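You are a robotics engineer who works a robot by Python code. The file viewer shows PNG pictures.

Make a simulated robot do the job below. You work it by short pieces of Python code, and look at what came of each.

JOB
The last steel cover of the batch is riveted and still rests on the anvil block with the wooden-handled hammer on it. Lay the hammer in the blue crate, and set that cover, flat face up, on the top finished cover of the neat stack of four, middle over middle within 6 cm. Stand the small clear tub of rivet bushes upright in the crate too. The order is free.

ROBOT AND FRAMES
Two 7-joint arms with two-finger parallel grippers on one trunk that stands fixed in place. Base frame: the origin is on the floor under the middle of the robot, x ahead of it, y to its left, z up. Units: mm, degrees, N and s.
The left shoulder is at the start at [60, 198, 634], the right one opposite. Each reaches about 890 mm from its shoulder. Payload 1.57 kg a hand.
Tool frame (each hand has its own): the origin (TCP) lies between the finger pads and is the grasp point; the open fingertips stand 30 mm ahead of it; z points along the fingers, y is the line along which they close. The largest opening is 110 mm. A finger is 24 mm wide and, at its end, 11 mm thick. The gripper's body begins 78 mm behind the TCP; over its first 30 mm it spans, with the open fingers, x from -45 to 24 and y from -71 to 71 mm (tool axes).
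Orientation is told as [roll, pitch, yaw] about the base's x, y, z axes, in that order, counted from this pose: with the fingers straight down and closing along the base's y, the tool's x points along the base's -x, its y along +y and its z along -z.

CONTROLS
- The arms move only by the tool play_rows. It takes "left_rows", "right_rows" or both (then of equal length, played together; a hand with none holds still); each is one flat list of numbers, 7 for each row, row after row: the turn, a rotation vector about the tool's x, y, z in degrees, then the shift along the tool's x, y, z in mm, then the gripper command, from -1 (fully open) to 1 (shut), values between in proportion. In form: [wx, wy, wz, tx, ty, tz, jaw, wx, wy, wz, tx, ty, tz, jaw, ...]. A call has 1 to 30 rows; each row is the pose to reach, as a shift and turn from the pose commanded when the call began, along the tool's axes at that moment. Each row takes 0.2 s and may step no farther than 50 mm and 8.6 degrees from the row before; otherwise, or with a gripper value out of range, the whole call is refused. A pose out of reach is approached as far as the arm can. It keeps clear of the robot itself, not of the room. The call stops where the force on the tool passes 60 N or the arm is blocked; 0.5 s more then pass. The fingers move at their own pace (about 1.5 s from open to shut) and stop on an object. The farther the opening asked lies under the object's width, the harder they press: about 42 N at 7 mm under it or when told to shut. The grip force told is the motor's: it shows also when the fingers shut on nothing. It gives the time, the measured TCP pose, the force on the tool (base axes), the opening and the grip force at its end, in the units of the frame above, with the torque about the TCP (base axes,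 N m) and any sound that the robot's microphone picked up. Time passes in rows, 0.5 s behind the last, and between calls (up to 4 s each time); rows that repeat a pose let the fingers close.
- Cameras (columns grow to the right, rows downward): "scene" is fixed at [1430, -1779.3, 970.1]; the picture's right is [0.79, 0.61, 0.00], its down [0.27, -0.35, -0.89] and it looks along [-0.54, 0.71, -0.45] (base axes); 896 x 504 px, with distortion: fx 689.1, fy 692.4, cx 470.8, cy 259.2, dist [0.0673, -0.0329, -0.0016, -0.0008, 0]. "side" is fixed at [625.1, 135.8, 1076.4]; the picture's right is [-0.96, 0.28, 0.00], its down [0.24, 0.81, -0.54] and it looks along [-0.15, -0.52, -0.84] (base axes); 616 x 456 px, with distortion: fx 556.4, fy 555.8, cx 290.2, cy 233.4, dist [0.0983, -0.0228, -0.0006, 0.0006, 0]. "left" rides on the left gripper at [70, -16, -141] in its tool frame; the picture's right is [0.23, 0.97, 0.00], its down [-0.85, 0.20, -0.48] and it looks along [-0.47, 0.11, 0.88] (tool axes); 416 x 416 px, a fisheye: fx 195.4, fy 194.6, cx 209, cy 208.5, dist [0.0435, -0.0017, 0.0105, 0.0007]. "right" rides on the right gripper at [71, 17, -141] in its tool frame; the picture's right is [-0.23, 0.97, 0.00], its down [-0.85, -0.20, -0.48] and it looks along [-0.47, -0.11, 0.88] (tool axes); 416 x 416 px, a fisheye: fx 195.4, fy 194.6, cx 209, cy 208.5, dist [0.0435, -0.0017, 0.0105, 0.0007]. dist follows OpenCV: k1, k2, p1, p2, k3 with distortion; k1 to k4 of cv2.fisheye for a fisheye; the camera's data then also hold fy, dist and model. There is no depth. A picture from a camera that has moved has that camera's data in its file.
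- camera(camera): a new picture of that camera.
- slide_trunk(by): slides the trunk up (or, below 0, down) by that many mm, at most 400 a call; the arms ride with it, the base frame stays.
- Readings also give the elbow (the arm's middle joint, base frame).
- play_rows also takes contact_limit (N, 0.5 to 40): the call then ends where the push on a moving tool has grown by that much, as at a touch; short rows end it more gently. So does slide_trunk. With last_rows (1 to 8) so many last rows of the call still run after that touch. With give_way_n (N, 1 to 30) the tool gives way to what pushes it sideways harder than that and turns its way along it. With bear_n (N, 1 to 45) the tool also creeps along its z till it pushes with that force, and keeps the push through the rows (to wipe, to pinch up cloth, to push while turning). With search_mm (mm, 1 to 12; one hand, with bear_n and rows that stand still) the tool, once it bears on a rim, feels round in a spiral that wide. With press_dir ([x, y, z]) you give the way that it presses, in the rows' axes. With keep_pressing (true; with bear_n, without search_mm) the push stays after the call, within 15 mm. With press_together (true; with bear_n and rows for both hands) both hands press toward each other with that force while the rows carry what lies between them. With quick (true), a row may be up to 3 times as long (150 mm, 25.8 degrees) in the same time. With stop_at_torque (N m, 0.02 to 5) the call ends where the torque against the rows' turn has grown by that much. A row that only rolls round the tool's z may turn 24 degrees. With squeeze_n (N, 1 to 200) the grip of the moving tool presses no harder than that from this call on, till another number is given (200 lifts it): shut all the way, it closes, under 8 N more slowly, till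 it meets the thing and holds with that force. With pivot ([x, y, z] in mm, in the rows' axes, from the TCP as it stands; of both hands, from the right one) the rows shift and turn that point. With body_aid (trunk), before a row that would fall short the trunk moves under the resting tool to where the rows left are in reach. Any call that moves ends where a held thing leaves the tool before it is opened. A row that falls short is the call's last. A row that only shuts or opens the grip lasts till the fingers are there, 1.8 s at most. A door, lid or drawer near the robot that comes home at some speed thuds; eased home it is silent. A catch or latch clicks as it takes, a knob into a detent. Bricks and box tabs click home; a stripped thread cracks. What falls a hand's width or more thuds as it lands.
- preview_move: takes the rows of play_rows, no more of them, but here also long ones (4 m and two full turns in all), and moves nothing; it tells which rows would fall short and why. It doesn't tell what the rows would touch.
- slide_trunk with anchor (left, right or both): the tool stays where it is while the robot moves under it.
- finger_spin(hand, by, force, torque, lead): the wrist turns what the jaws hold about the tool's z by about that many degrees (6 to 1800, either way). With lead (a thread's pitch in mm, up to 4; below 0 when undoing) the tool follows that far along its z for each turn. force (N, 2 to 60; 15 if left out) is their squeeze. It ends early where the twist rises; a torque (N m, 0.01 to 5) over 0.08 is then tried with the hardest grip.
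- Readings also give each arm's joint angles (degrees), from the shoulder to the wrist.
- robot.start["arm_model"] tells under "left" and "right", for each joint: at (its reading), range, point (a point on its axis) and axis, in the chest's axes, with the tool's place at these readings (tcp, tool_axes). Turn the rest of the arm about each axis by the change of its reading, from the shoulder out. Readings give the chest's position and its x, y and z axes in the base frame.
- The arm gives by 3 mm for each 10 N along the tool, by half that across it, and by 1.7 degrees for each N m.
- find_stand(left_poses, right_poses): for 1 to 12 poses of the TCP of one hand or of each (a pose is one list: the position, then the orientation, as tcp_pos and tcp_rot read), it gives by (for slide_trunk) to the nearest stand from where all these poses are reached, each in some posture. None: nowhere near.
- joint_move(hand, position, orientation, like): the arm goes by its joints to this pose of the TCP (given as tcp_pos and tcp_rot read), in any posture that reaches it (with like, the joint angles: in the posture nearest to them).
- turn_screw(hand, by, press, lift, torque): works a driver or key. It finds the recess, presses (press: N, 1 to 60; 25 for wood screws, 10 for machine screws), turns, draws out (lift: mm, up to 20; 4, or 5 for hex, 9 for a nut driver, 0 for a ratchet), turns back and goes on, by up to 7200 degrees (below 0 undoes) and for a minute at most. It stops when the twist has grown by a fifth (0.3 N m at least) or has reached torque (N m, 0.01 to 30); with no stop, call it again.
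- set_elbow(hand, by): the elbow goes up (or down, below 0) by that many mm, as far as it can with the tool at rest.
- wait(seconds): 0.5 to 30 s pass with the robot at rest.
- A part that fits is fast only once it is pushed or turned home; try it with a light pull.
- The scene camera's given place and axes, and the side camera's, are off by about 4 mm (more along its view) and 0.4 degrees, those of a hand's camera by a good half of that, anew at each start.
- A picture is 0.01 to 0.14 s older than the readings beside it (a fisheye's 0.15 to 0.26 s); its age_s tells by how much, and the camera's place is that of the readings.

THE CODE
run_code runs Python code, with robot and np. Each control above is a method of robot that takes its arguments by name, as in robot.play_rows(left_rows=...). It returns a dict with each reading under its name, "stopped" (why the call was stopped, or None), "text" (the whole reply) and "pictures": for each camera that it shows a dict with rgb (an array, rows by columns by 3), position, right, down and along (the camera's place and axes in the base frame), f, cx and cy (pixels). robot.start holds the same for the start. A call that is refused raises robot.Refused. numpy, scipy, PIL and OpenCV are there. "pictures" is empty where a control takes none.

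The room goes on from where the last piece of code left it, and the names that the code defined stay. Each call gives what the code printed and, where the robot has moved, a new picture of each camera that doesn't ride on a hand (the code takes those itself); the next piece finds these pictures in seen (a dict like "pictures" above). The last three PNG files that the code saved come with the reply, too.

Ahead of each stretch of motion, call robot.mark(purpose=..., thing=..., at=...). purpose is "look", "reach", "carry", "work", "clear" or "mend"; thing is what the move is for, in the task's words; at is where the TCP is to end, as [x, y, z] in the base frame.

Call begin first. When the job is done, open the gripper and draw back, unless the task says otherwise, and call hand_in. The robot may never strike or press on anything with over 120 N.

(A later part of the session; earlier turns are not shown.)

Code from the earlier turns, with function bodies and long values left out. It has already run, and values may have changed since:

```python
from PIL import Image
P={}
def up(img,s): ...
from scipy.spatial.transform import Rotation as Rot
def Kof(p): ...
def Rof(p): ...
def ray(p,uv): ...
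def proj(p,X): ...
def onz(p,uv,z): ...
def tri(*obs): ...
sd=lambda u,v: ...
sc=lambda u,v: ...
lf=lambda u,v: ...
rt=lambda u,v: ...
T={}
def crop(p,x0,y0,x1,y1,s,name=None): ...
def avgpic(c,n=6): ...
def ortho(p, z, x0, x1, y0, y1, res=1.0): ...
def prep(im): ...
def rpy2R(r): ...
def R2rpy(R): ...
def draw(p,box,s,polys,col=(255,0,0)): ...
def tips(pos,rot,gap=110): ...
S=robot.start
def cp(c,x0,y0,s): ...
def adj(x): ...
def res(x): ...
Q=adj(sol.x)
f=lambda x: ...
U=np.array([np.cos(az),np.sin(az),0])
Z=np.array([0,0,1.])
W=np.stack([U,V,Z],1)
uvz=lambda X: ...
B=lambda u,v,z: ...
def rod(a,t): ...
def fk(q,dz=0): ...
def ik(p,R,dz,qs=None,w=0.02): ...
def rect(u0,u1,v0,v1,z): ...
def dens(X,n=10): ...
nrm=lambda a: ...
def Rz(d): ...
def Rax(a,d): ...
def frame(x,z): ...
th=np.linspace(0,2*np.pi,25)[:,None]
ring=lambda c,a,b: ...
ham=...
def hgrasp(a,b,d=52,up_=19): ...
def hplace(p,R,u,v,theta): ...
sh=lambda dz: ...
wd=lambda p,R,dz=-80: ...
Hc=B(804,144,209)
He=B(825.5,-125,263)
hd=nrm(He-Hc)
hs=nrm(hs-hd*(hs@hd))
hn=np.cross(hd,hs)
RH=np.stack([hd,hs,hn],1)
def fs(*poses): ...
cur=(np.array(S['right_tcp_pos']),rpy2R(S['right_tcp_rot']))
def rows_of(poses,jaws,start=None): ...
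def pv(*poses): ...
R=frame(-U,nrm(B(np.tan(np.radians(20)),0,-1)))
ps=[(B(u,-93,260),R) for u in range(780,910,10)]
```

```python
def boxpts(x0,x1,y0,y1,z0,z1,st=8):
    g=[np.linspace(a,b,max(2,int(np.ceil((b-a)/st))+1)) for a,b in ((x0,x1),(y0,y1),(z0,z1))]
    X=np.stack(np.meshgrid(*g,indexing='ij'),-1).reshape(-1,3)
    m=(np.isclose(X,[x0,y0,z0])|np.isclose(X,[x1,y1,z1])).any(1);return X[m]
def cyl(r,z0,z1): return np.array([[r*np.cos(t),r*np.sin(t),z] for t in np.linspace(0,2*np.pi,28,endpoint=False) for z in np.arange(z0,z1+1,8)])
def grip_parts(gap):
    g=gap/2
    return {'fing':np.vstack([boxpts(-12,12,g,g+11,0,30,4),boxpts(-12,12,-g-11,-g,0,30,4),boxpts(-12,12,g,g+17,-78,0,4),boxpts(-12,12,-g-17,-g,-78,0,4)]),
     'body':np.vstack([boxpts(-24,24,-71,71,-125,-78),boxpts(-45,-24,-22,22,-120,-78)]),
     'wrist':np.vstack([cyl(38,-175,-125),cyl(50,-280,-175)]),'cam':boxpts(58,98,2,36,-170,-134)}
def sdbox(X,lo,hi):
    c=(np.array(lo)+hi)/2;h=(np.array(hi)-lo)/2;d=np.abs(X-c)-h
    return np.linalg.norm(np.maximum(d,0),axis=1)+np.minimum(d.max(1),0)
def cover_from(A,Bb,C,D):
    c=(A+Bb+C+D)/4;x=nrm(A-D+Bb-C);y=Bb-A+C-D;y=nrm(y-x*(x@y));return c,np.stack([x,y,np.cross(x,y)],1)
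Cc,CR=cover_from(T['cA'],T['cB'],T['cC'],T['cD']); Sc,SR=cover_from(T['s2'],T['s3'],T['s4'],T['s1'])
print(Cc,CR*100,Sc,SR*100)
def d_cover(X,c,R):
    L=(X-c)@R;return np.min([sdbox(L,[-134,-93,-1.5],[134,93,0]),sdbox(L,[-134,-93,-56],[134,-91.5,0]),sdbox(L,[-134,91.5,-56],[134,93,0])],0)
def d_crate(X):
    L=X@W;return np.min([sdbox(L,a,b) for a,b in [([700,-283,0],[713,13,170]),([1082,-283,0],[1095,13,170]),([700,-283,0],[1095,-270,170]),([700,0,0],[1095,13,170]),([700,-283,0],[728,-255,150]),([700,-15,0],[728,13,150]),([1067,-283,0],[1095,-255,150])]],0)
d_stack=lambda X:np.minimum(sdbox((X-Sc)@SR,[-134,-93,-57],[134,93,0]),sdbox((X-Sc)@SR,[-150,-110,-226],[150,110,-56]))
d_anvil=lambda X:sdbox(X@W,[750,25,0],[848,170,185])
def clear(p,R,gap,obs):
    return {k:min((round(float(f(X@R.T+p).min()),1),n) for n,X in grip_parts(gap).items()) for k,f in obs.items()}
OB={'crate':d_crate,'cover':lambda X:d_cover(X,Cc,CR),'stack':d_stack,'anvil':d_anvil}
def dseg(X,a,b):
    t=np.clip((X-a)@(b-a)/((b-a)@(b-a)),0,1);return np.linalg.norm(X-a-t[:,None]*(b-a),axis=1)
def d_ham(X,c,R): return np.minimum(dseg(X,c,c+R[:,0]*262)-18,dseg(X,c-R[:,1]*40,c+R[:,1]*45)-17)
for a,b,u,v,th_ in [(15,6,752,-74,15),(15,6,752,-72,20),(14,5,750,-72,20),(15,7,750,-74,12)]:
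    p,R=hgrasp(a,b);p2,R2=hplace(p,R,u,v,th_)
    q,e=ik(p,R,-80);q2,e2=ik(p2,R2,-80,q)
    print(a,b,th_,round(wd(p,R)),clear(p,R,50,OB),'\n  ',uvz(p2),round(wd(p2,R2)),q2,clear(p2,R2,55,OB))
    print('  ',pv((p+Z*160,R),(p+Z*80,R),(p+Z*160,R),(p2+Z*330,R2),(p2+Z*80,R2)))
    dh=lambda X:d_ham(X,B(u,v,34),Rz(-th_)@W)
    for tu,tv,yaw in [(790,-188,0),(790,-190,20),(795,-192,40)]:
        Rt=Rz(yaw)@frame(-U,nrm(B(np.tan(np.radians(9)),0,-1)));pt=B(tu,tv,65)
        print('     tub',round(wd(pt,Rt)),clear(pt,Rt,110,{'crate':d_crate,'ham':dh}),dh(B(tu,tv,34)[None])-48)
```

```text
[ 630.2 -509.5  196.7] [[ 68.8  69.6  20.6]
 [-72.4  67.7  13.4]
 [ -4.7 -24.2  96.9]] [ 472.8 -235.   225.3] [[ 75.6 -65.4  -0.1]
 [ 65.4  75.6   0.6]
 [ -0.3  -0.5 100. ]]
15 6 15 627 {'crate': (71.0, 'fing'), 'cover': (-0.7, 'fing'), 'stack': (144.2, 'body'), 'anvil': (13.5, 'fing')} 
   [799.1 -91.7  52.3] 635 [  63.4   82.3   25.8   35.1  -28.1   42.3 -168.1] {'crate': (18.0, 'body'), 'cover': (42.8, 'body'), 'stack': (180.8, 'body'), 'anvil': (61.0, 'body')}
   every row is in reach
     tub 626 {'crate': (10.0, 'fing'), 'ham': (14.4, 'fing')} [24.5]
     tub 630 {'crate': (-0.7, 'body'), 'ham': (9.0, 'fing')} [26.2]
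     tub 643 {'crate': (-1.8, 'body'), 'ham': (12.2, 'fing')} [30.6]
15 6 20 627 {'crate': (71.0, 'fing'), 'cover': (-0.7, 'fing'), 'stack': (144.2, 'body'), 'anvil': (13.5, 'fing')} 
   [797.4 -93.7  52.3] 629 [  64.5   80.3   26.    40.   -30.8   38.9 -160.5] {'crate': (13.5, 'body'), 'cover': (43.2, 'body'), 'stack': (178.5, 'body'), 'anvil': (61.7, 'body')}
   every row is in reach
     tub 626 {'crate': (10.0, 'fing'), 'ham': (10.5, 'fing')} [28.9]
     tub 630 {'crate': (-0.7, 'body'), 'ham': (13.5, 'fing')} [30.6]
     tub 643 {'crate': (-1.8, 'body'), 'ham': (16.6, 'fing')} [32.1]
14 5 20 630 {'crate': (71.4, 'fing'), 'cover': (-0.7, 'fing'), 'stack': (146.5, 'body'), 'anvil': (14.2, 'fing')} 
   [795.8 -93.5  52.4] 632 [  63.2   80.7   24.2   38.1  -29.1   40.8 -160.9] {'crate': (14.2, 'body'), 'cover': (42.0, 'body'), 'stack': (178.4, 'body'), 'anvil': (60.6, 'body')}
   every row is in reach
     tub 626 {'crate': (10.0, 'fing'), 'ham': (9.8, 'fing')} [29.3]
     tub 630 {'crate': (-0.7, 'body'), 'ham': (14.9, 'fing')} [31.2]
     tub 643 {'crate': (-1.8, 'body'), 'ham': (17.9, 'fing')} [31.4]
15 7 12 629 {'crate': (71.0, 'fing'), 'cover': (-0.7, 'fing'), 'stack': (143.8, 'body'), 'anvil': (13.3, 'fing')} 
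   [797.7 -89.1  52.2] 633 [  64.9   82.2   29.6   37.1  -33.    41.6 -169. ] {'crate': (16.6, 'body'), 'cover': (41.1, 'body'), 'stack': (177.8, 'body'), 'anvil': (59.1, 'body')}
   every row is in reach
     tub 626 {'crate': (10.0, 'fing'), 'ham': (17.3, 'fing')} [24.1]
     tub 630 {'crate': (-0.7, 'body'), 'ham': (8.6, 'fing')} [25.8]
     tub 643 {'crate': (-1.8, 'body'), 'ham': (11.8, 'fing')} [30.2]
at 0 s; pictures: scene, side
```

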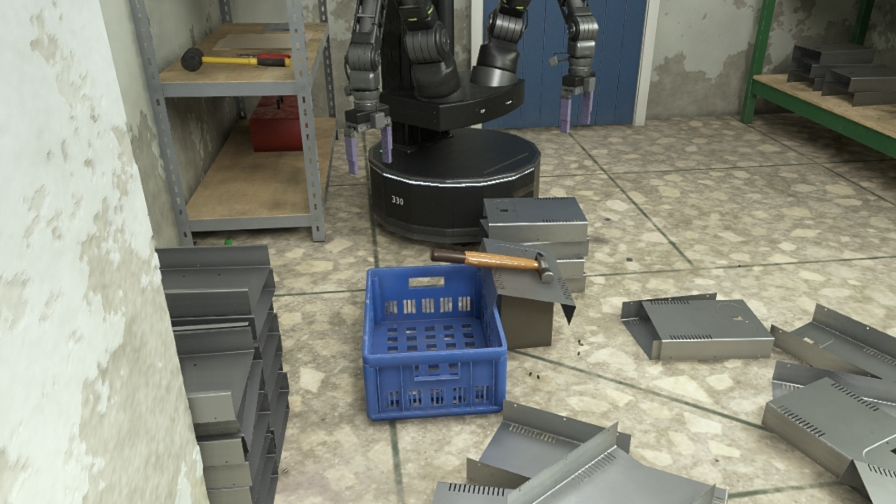

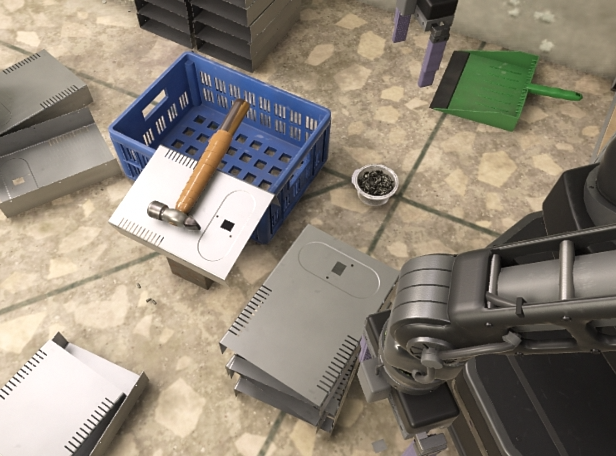

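```python
def cgrasp(psi,yin,depth,camside,c=None,R=None):
    c=Cc if c is None else c;R=CR if R is None else R
    z=R@np.array([np.cos(np.radians(psi)),np.sin(np.radians(psi)),0]);y=R[:,2]*camside
    return c+R@np.array([-134,yin,-0.5])+z*depth,np.stack([np.cross(y,z),y,z],1)
def cplace(p,R,turn):
    R2=Rz(turn)@W;D=R2@CR.T;return np.array([Sc[0],Sc[1],225.5+56.3])+D@(p-Cc),D@R
for psi,yin,dep in [(35,-68,45),(40,-66,42),(45,-64,40)]:
  for cs in (1,-1):
    p,R=cgrasp(psi,yin,dep,cs)
    print(psi,cs,p,'x',uvz(R[:,0]),'com',(Cc-CR[:,2]*10-p)@R,clear(p,R,24,OB),clear(p-R[:,2]*100,R,24,OB)['stack'])
    for dz in (-80,0):
        pre=p-R[:,2]*100
        q1,e1=ik(pre,R,dz);q,e=ik(p,R,dz,q1);print('  dz',dz,q1,round(e1,1),q,round(e,1))
        for turn in (50,70):
            p2,R2=cplace(p,R,turn);q2,e2=ik(p2,R2,dz,q);print('     ',turn,p2,q2,round(e2,1),'elb',fk(q2,dz)[2][3],'wr',fk(q2,dz)[2][5])
```

```text
35 1 [ 533.9 -467.8  210.9] x [-0.6  0.8 -0.2] com [-21.2  -9.5 103.8] {'crate': (30.0, 'fing'), 'cover': (7.3, 'fing'), 'stack': (-6.1, 'cam'), 'anvil': (12.9, 'fing')} (36.4, 'fing')
  dz -80 [  80.5   59.2   16.1  122.4  124.3   73.3 -127.9] 0.0 [  72.    65.1   21.   106.7  131.9   64.  -125.4] 0.0
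      50 [ 378.4 -283.   281.3] [ 69.7  53.6   1.7 120.5  73.2  78.  -99.8] 0.0 elb [ 155.4 -488.6  612.2] wr [ 188.3 -434.4  281.4]
      70 [ 400.6 -312.4  281.3] [ 74.2  57.3  15.1  99.3  47.4  78.  -73.1] 0.0 elb [ 145.6 -494.9  592. ] wr [ 273.6 -519.7  281.4]
  dz 0 [  88.2   76.    21.3  107.8  115.2   66.7 -130.8] 0.0 [  78.4   81.9   26.6   91.7  121.2   58.2 -127.3] 0.0
      50 [ 378.4 -283.   281.3] [  71.8   68.5    2.2  106.5   70.9   77.3 -100.4] 0.0 elb [ 155.7 -493.4  611.5] wr [ 188.3 -434.4  281.4]
      70 [ 400.6 -312.4  281.3] [ 75.2  72.   15.5  85.3  42.7  78.  -73. ] 0.0 elb [ 147.7 -493.8  592.8] wr [ 273.6 -519.7  281.4]
35 -1 [ 533.9 -467.8  210.9] x [ 0.6 -0.8  0.2] com [ 21.2   9.5 103.8] {'crate': (30.0, 'fing'), 'cover': (7.3, 'fing'), 'stack': (8.0, 'body'), 'anvil': (12.9, 'fing')} (36.4, 'fing')
  dz -80 [  74.    57.9   10.   122.4  -53.1  -77.6 -124.7] 0.0 [  66.5   63.5   15.1  106.8  -45.6  -67.5 -121.7] 0.0
      50 [ 378.4 -283.   281.3] [  69.7   53.6    1.7  120.5 -106.8  -78.   -99.8] 0.0 elb [ 155.4 -488.6  612.1] wr [ 188.1 -434.3  281.2]
      70 [ 400.6 -312.4  281.3] [  74.2   57.4   15.1   99.3 -132.6  -78.   -73.1] 0.0 elb [ 145.6 -494.9  591.9] wr [ 273.5 -519.6  281.3]
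  dz 0 [  74.4   72.4    8.5  107.8  -56.4  -77.8 -124.3] 0.0 [  66.9   77.8   13.7   91.7  -50.4  -67.4 -120.1] 0.0
      50 [ 378.4 -283.   281.3] [  71.    68.5    1.4  106.5 -108.4  -78.  -100.7] 0.0 elb [ 159.4 -492.2  611.9] wr [ 188.1 -434.3  281.2]
      70 [ 400.6 -312.4  281.3] [  75.2   72.    15.4   85.3 -137.4  -78.   -73. ] 0.0 elb [ 147.7 -493.8  592.7] wr [ 273.5 -519.6  281.3]
40 1 [ 532.9 -462.2  210.4] x [-0.7  0.7 -0.2] com [-35.6  -9.5 103.1] {'crate': (31.9, 'fing'), 'cover': (7.5, 'fing'), 'stack': (-3.2, 'cam'), 'anvil': (18.4, 'fing')} (38.9, 'fing')
  dz -80 [  82.4   57.2   16.4  120.6  117.4   68.4 -122.7] 0.0 [  73.3   64.1   21.1  105.8  125.3   60.  -121. ] 0.0
      50 [ 373.6 -280.1  281.3] [ 69.2  53.4   1.9 118.   68.2  78.  -96.1] 0.0 elb [ 157.5 -487.7  613.5] wr [ 197.3 -447.5  281.4]
      70 [ 395.  -311.4  281.3] [ 77.8  59.6  21.3  96.1  38.5  78.  -67.2] 0.0 elb [ 133.3 -499.4  580. ] wr [ 286.6 -528.9  281.4]
  dz 0 [  90.3   74.3   22.3  106.3  108.2   61.4 -125.4] 0.0 [  80.    81.2   27.4   90.9  114.1   53.9 -122.6] 0.0
      50 [ 373.6 -280.1  281.3] [ 72.4  68.3   3.5 104.1  65.   76.5 -96.3] 0.0 elb [ 153.8 -494.   612.2] wr [ 197.3 -447.5  281.4]
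      70 [ 395.  -311.4  281.3] [ 79.3  74.6  23.   81.9  31.4  78.  -65.9] 0.1 elb [ 131.6 -495.7  578.7] wr [ 286.5 -528.9  281.4]
40 -1 [ 532.9 -462.2  210.4] x [ 0.7 -0.7  0.2] com [ 35.6   9.5 103.1] {'crate': (31.9, 'fing'), 'cover': (7.5, 'fing'), 'stack': (12.4, 'body'), 'anvil': (18.4, 'fing')} (38.9, 'fing')
  dz -80 [  77.5   56.2   11.5  120.6  -60.6  -71.9 -120.7] 0.0 [  69.1   62.8   16.5  105.8  -52.8  -63.  -118.5] 0.0
      50 [ 373.6 -280.1  281.3] [  69.2   53.5    1.8  118.  -111.9  -78.   -96.1] 0.0 elb [ 157.5 -487.7  613.3] wr [ 197.2 -447.4  281.2]
      70 [ 395.  -311.4  281.3] [  77.8   59.6   21.3   96.1 -141.5  -78.   -67.2] 0.0 elb [ 133.3 -499.5  579.9] wr [ 286.5 -528.9  281.3]
  dz 0 [  77.1   70.8    9.4  106.3  -63.6  -72.7 -120.4] 0.0 [  68.9   77.    14.6   90.9  -57.5  -63.4 -116.6] 0.0
      50 [ 373.6 -280.1  281.3] [  70.4   68.3    1.5  104.1 -113.4  -78.   -97.1] 0.0 elb [ 162.1 -491.4  613.4] wr [ 197.2 -447.4  281.2]
      70 [ 395.  -311.4  281.3] [  79.3   74.7   23.    81.9 -148.6  -78.   -65.9] 0.1 elb [ 131.6 -495.7  578.6] wr [ 286.5 -528.8  281.3]
45 1 [ 532.5 -457.2  209.8] x [-0.7  0.7 -0.1] com [-49.5  -9.5 100. ] {'crate': (33.6, 'fing'), 'cover': (7.5, 'fing'), 'stack': (-0.5, 'cam'), 'anvil': (23.2, 'fing')} (42.0, 'fing')
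  dz -80 [  85.1   56.    17.9  118.   109.6   63.3 -116.8] 0.0 [  75.3   63.7   22.4  104.3  117.6   55.6 -116.2] 0.0
      50 [ 369.5 -277.1  281.3] [ 69.2  53.5   2.9 115.5  62.9  77.8 -92.3] 0.0 elb [ 158.1 -487.5  613.3] wr [ 208.5 -459.2  281.4]
      70 [ 390.1 -309.9  281.3] [ 82.7  63.2  29.9  92.9  27.6  78.  -59.5] 0.1 elb [ 115.6 -504.2  560.9] wr [ 301.  -536.   281.4]
  dz 0 [  93.6   73.8   25.2  104.1   99.2   55.2 -118.9] 0.0 [  82.6   81.5   29.9   89.5  104.9   48.5 -117.1] 0.0
      50 [ 369.5 -277.1  281.3] [ 74.   68.5   6.4 101.6  58.   75.  -91.6] 0.0 elb [ 147.2 -495.9  610.6] wr [ 208.5 -459.2  281.4]
      70 [ 390.1 -309.9  281.3] [ 86.8  80.8  37.1  78.5  13.2  78.  -54.3] 0.2 elb [  99.8 -494.4  548.5] wr [ 301.  -536.   281.5]
45 -1 [ 532.5 -457.2  209.8] x [ 0.7 -0.7  0.1] com [ 49.5   9.5 100. ] {'crate': (33.6, 'fing'), 'cover': (7.5, 'fing'), 'stack': (16.4, 'body'), 'anvil': (23.2, 'fing')} (42.0, 'fing')
  dz -80 [  79.5   54.8   12.2  118.1  -68.1  -67.4 -115.1] 0.0 [  70.5   62.2   17.   104.3  -60.1  -59.3 -113.8] 0.0
      50 [ 369.5 -277.1  281.3] [  69.    53.5    2.6  115.4 -116.9  -78.   -92.4] 0.0 elb [ 159.  -487.2  613.3] wr [ 208.3 -459.1  281.2]
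      70 [ 390.1 -309.9  281.3] [  82.7   63.3   29.9   92.9 -152.4  -78.   -59.5] 0.1 elb [ 115.5 -504.2  560.7] wr [ 301.  -536.   281.3]
  dz 0 [  78.3   69.3    9.6  104.1  -70.5  -68.8 -115. ] 0.0 [  69.8   76.4   14.6   89.5  -64.5  -60.4 -111.8] 0.0
      50 [ 369.5 -277.1  281.3] [  70.1   68.3    2.2  101.6 -118.5  -78.   -93.4] 0.0 elb [ 164.3 -490.6  613.7] wr [ 208.3 -459.1  281.2]
      70 [ 390.1 -309.9  281.3] [  83.7   78.    31.8   79.6 -161.   -78.   -58.2] 2.9 elb [ 113.4 -495.9  562.1] wr [ 299.2 -534.1  283.7]
at 0 s; pictures: none, as the robot has not moved
```

```python
from scipy.interpolate import PchipInterpolator
from scipy.spatial.transform import Slerp
jaw=lambda g:1-2*g/110
last=S
def upd(r,show=True):
    global cur,last
    last=r;cur=(np.array(r['right_tcp_pos'],float),rpy2R(r['right_tcp_rot']))
    if show: print('\n'.join(l for l in r['text'].split('\n') if not l.startswith(('left_','chest axes'))),'\nuvz',uvz(cur[0]))
    return r
def path(wps,vmax=42,wmax=7.5,start=None,ease=.3,nmin=2):
    wps=[start or cur]+list(wps)
    d=[max(np.linalg.norm(b[0]-a[0])/vmax,np.degrees(Rot.from_matrix(b[1]@a[1].T).magnitude())/wmax,1e-3) for a,b in zip(wps,wps[1:])]
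    s=np.r_[0,np.cumsum(d)];fp=PchipInterpolator(s,np.array([w[0] for w in wps])@W);fr=Slerp(s,Rot.from_matrix(np.array([w[1] for w in wps])))
    ss=np.linspace(0,s[-1],600);X=fp(ss);Rr=fr(ss)
    c=np.r_[0,np.cumsum(np.maximum(np.linalg.norm(np.diff(X,axis=0),axis=1)/vmax,np.degrees((Rr[1:]*Rr[:-1].inv()).magnitude())/wmax)+1e-9)]
    n=nmin
    while True:
        k=np.arange(n);v=np.minimum(1,np.minimum((k+.7)/3,(n-k-.3)/3))
        if v.sum()>=c[-1]:break
        n+=1
    si=np.clip(np.interp(np.cumsum(v)/v.sum()*c[-1],c,ss),0,s[-1])
    return [(W@fp(t),fr(t).as_matrix()) for t in si]
def play(poses,jaws,**kw): return upd(robot.play_rows(right_rows=rows_of(poses,jaws),**kw))
def minclear(poses,gaps,obs):
    if np.isscalar(gaps):gaps=[gaps]*len(poses)
    cs=[clear(p,R,g,obs) for (p,R),g in zip(poses,gaps)]
    return {k:min(c[k]+(i,) for i,c in enumerate(cs)) for k in obs}
# camera corrections
Rt0=rpy2R(S['right_tcp_rot'])
dRr=Rof(P['right']).T@Rof(Q['right']); dpr=Rof(P['right']).T@(Q['right']['position']-P['right']['position'])
def pic(c,n=3):
    p=avgpic(c,n)
    if c=='right':
        R=Rof(p);p['position']=p['position']+R@dpr;p['right'],p['down'],p['along']=(R@dRr).T
    elif c=='left':
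        R=Rof(p);p['position']=p['position']+R@Rof(P[c]).T@(Q[c]['position']-P[c]['position']);p['right'],p['down'],p['along']=(R@Rof(P[c]).T@Rof(Q[c])).T
    else:
        for k in ('position','right','down','along'):p[k]=Q[c][k]
    return p
L=lambda p:[round(float(x),1) for x in p]
pg,Rg=hgrasp(14,6,d=51,up_=21.5); pre=pg-Rg[:,2]*55
OB['ham']=lambda X:d_ham(X,Hc,RH)
print(clear(pg,Rg,46,OB),wd(pg,Rg),wd(pre,Rg))
st=(cur[0]-Z*80,cur[1])
mid=lambda st:(B(730,55,335),Slerp([0,1],Rot.from_matrix(np.array([st[1],Rg])))(.85).as_matrix())
ps=path([mid(st),(pre,Rg)],start=st);gaps=np.interp(np.arange(len(ps)),[0,len(ps)-5],[104,46])
mc=minclear(ps,110,OB);print(len(ps),mc)
assert min(v[0] for v in mc.values())>15
robot.mark(purpose='reach',thing='wooden-handled hammer',at=L(pg))
upd(robot.slide_trunk(by=-80))
ps=path([mid(cur),(pre,Rg)])
play(ps,jaw(46))
print('err',cur[0]-pre,Rot.from_matrix(cur[1]@Rg.T).as_rotvec(degrees=True))
def hammodel(c,R):
    hd,hs,hn=R.T
    return [ring(c+hd*d,hs*r1,hn*r2) for d,r1,r2 in [(20,13,11),(50,16,14),(100,18,16),(150,19,17),(270,15,14)]]+[ring(c+hs*57,hd*15,hn*15),dens(np.array([c-hs*54,c+hs*57]))]
pr=pic('right');Image.fromarray(draw(pr,(60,40,360,300),4,hammodel(Hc,RH)+tips(pg,R2rpy(Rg),46))).save('a.png')
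```

```text
{'crate': (74.3, 'fing'), 'cover': (1.8, 'fing'), 'stack': (146.4, 'body'), 'anvil': (16.5, 'fing'), 'ham': (5.0, 'fing')} 631.3513281083983 622.9198881828769
14 {'crate': (113.2, 'fing', 13), 'cover': (47.3, 'fing', 13), 'stack': (86.9, 'fing', 7), 'anvil': (64.6, 'fing', 13), 'ham': (34.9, 'fing', 13)}
time_s: 1.5
right_tcp_pos: [186.2, -576.6, 332.7]
right_tcp_rot: [0.1, 0.2, 0.0]
right_contact_force: [-0.1, -0.5, -0.6]
right_torque: [-0.03, 0.0, 0.01]
right_finger_gap: 110.2
right_finger_force: 0.1
right_joint angles: [67.3, 6.1, -2.9, 116.7, -10.3, 38.7, -63.2]
right_elbow: [84.7, -363.6, 812.3]
trunk travel left (down, up): [-2.0, 588.0]
chest position: [-0.0, -0.8, 554.6] 
uvz [ 546.4 -261.8  332.7]
time_s: 5.7
right_tcp_pos: [628.5, -497.2, 293.6]
right_tcp_rot: [-10.5, 17.0, 47.0]
right_contact_force: [-0.1, 0.6, 0.2]
right_torque: [0.01, 0.02, -0.01]
right_finger_gap: 45.8
right_finger_force: 0.2
right_joint angles: [23.6, 62.7, 8.7, 44.8, -50.2, 69.5, -50.9]
right_elbow: [326.0, -339.1, 619.3]
right joints allow a turn about the tool's z of: [230.0, -120.0]
trunk travel left (down, up): [-2.0, 588.0]
chest position: [1.5, -0.4, 554.0] 
uvz [793.3 113.6 293.6]
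err [-0.8 -1.6  2.7] [ 0.1  0.  -0. ]
at 6 s; pictures: scene, side, a.png
```

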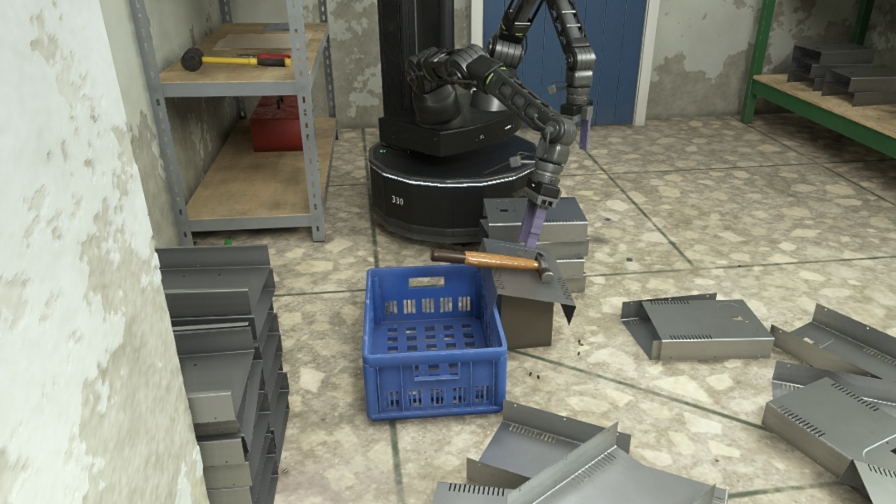

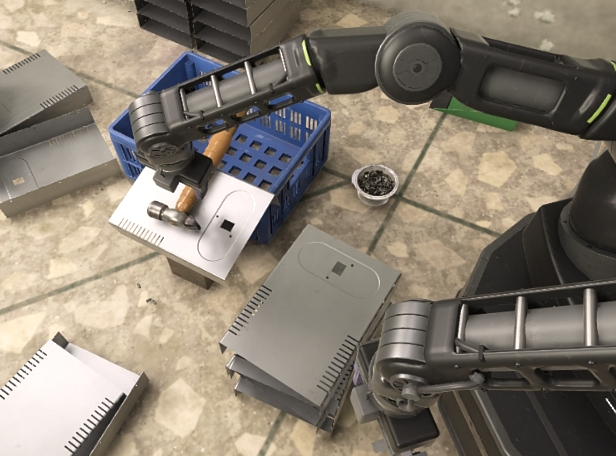

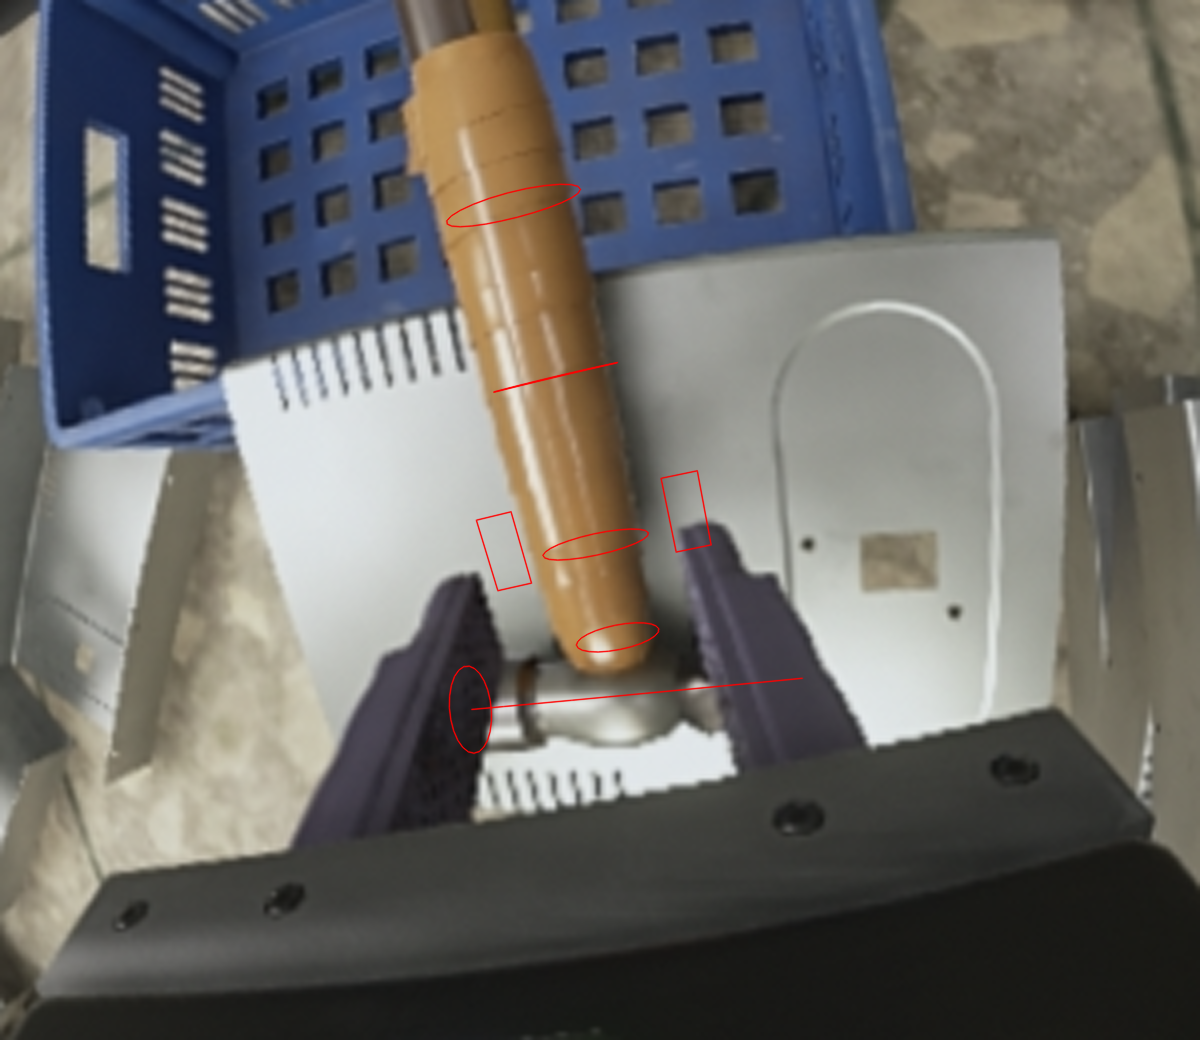

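```python
PR={'r1':avgpic('right',3)}; st1=cur
r1=cp('r1',60,40,4)
for k,uv in {'cA':(222,373),'cD':(1059,240),'sq':(898,561),'hmid':(462,48)}.items():
    print(k,(proj(pr,T[k])[0]-[60,40]+.5)*4-.5,uv)
psc=pic('scene');psd=pic('side')
tp=tips(cur[0],R2rpy(cur[1]),45.8)
Image.fromarray(np.hstack([draw(psc,(505,205,560,265),10,tp),draw(pr,(150,150,270,225),8,tp)])).save('a.png')
Image.fromarray(up(pr['rgb'],3)).save('b.png')
```

```text
cA [225.3 367.1] (222, 373)
cD [1055.1  232.9] (1059, 240)
sq [902.9 556.9] (898, 561)
hmid [467.5  56.3] (462, 48)
at 6 s; pictures: a.png, b.png
```

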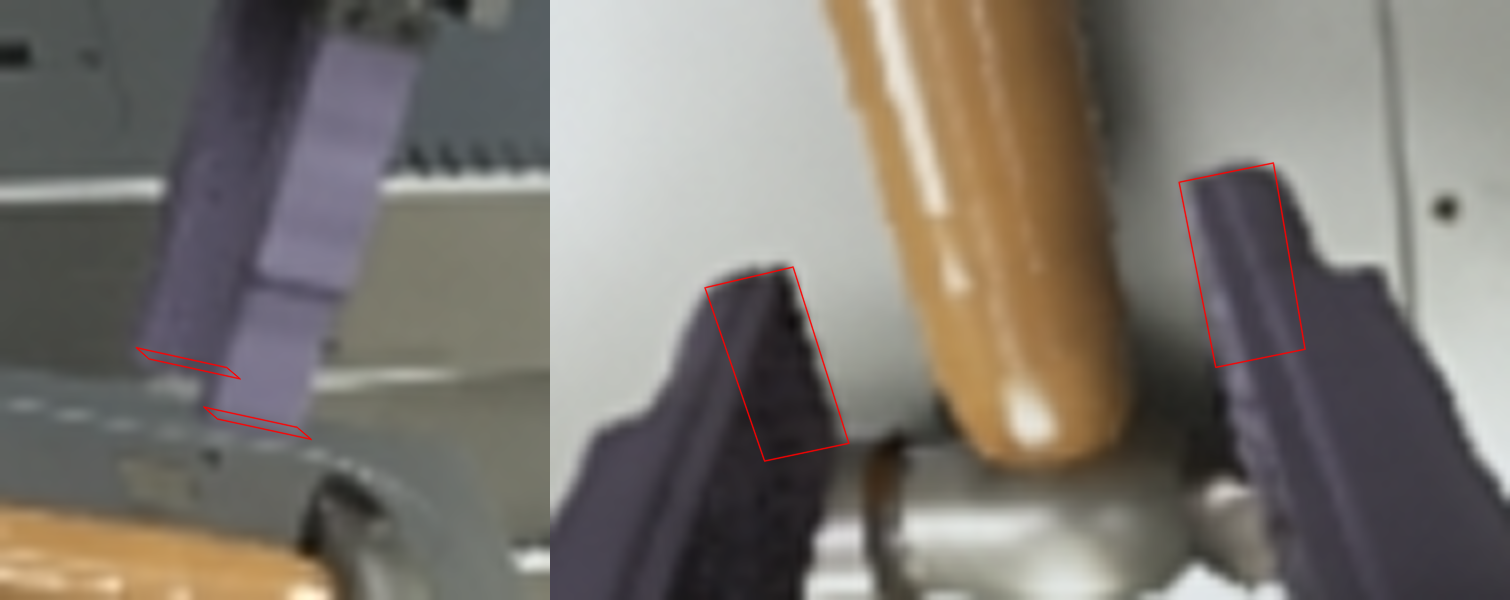

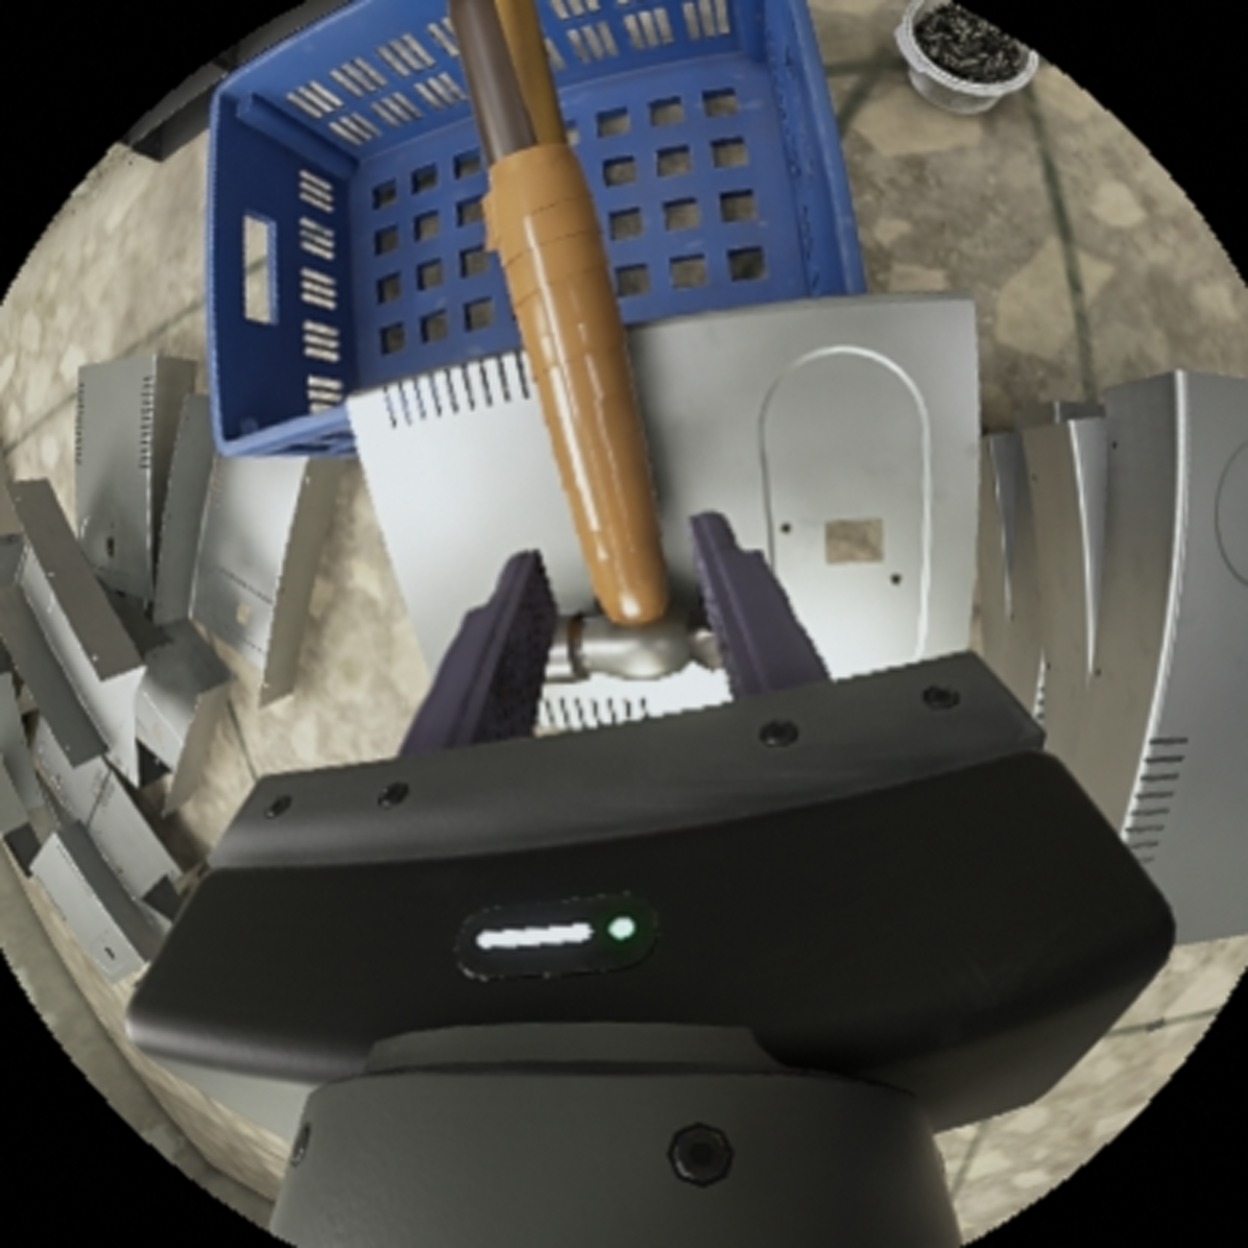

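```python
Hc=B(807.3,146,208.5); He=B(826,-125,263); hd=nrm(He-Hc)
hs=nrm(T['hface']-T['hpeen']); hs=nrm(hs-hd*(hs@hd)); hn=np.cross(hd,hs); RH=np.stack([hd,hs,hn],1)
pg,Rg=hgrasp(14,6,d=53,up_=21)
r=play(path([(pg,Rg)],vmax=14),jaw(46),contact_limit=4)
print('err',cur[0]-pg)
if np.linalg.norm(cur[0]-pg)<4:
    play([cur],1)
    pr=pic('right');Image.fromarray(draw(pr,(60,40,360,300),4,hammodel(Hc,RH))).save('a.png')
    crop(pic('scene'),420,195,590,335,7,'b.png')
```

```text
time_s: 9.1
right_tcp_pos: [628.0, -514.4, 239.6]
right_tcp_rot: [-10.7, 17.1, 46.4]
right_contact_force: [0.2, 1.1, 2.1]
right_torque: [0.06, 0.09, -0.04]
right_finger_gap: 45.9
right_finger_force: 0.6
right_joint angles: [25.6, 71.4, 7.8, 35.9, -49.9, 67.4, -53.2]
right_elbow: [337.4, -342.0, 569.7]
right joints allow a turn about the tool's z of: [230.0, -120.0]
trunk travel left (down, up): [-2.0, 588.0]
chest position: [1.4, -0.4, 554.0]
stopped in row 7 (right hand): the force on the tool changed by as much as was asked; the commanded pose now lies on the row's line, as far along as the tool got 
uvz [805.4 101.4 239.6]
err [0.2 1.9 0.9]
time_s: 10.5
right_tcp_pos: [628.0, -514.0, 239.2]
right_tcp_rot: [-11.0, 17.2, 46.3]
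right_contact_force: [0.3, -1.5, 0.3]
right_mean force: [0.0, -0.25, 1.23]
right_torque: [-0.08, 0.06, -0.02]
right_finger_gap: 31.1
right_finger_force: 42.2
right_joint angles: [25.5, 71.0, 7.5, 36.9, -50.1, 66.9, -52.5]
right_elbow: [335.2, -336.4, 574.7]
right joints allow a turn about the tool's z of: [230.0, -120.0]
trunk travel left (down, up): [-2.0, 588.0]
chest position: [1.5, -0.5, 554.0] 
uvz [805.1 101.7 239.2]
at 11 s; pictures: scene, side, a.png, b.png
```

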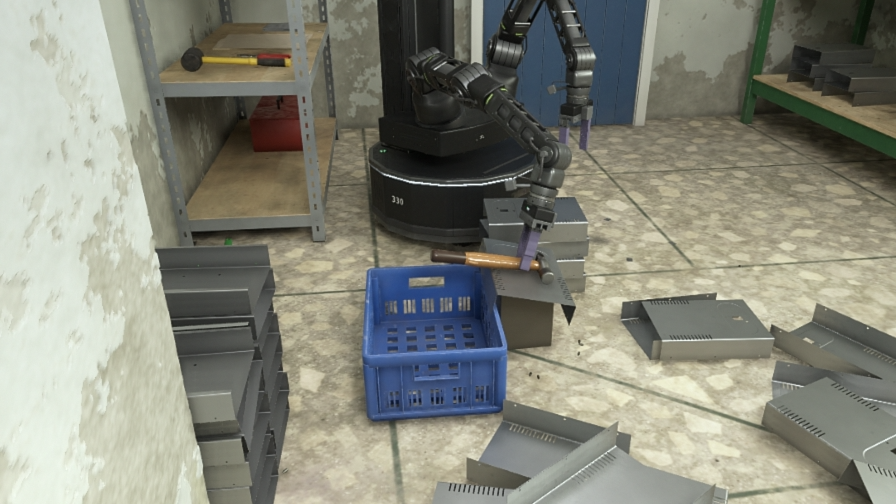

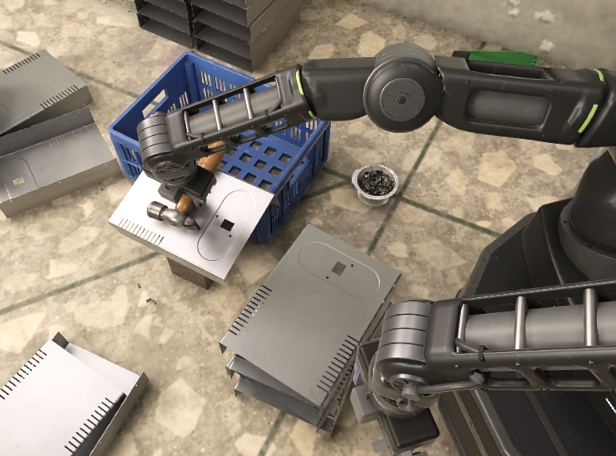

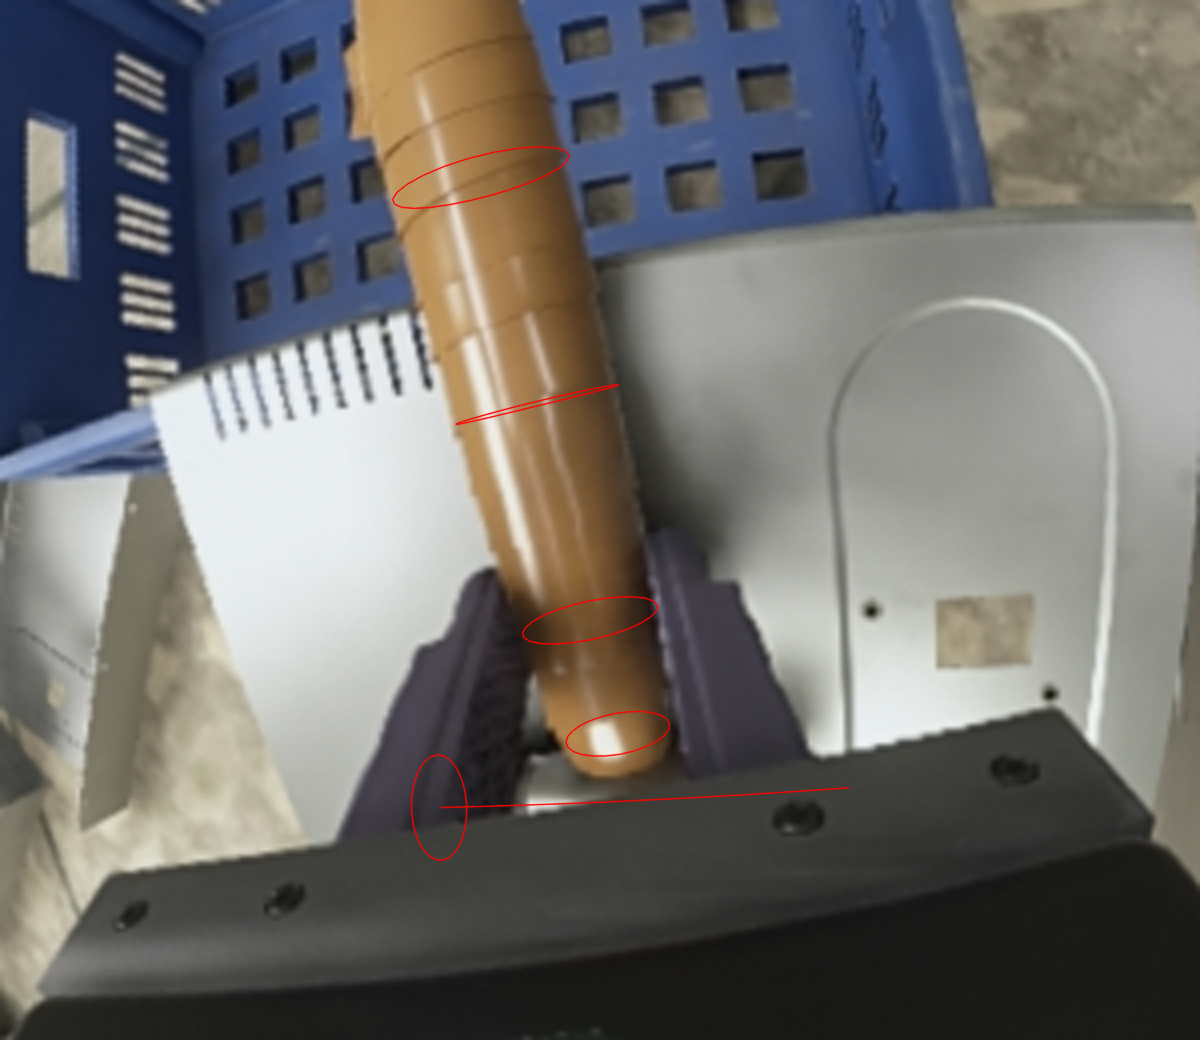

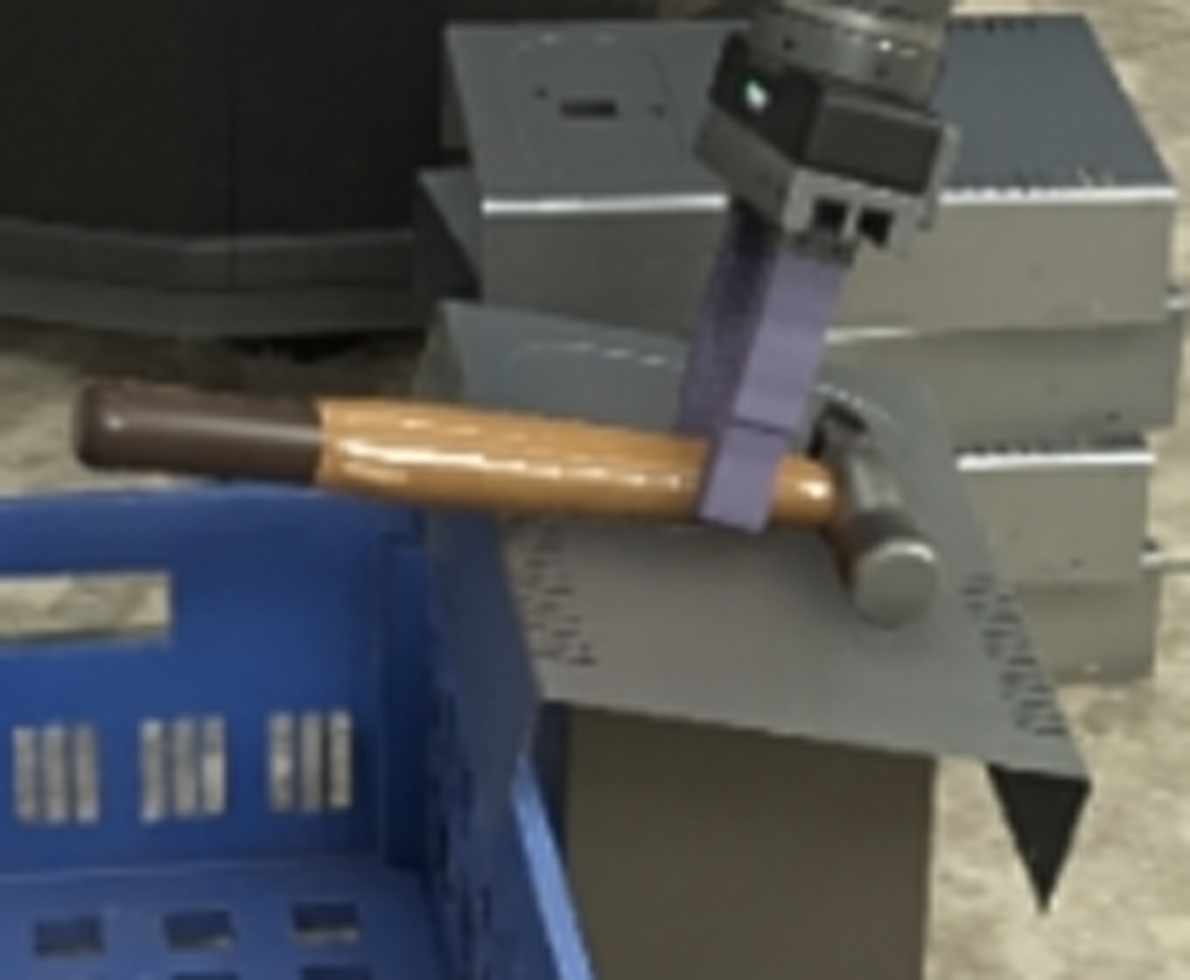

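```python
pg,Rg=cur
hl=(Rg.T@(Hc-pg),Rg.T@RH)
pp,Rp=hplace(pg,Rg,750,-71,17);print(uvz(pp),wd(pp,Rp),clear(pp,Rp,55,OB))
robot.mark(purpose='carry',thing='wooden-handled hammer',at=L(pp))
play(path([(pg+B(-3,0,50),Rg)],vmax=20),1)
pr=pic('right');hm=lambda:hammodel(cur[0]+cur[1]@hl[0],cur[1]@hl[1])
Image.fromarray(draw(pr,(60,40,360,300),3,hm())).save('a.png')
def covermodel(c,R): return [dens(np.array(a,float)@R.T+c) for a in ([[-134,-93,0],[134,-93,0],[134,93,0],[-134,93,0],[-134,-93,0]],[[-134,-93,0],[-134,-93,-56],[134,-93,-56],[134,-93,0]],[[-134,93,0],[-134,93,-56],[134,93,-56],[134,93,0]])]
Image.fromarray(draw(pic('scene'),(420,195,590,335),7,hm()+covermodel(Cc,CR))).save('b.png')
```

```text
[795.1 -91.6  55.1] 628.0640602085494 {'crate': (12.9, 'body'), 'cover': (40.4, 'body'), 'stack': (176.0, 'body'), 'anvil': (59.2, 'body'), 'ham': (1.2, 'wrist')}
time_s: 12.6
right_tcp_pos: [627.5, -513.3, 288.9]
right_tcp_rot: [-10.9, 17.0, 46.3]
right_contact_force: [-0.8, 0.9, -5.5]
right_torque: [0.12, -0.01, 0.05]
right_finger_gap: 29.8
right_finger_force: 41.9
right_joint angles: [24.4, 64.0, 7.7, 41.8, -49.1, 69.3, -52.8]
right_elbow: [328.3, -342.4, 610.6]
right joints allow a turn about the tool's z of: [240.0, -120.0]
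trunk travel left (down, up): [-2.0, 588.0]
chest position: [1.7, -0.6, 554.0] 
uvz [804.3 101.8 288.9]
at 13 s; pictures: scene, side, a.png, b.png
```

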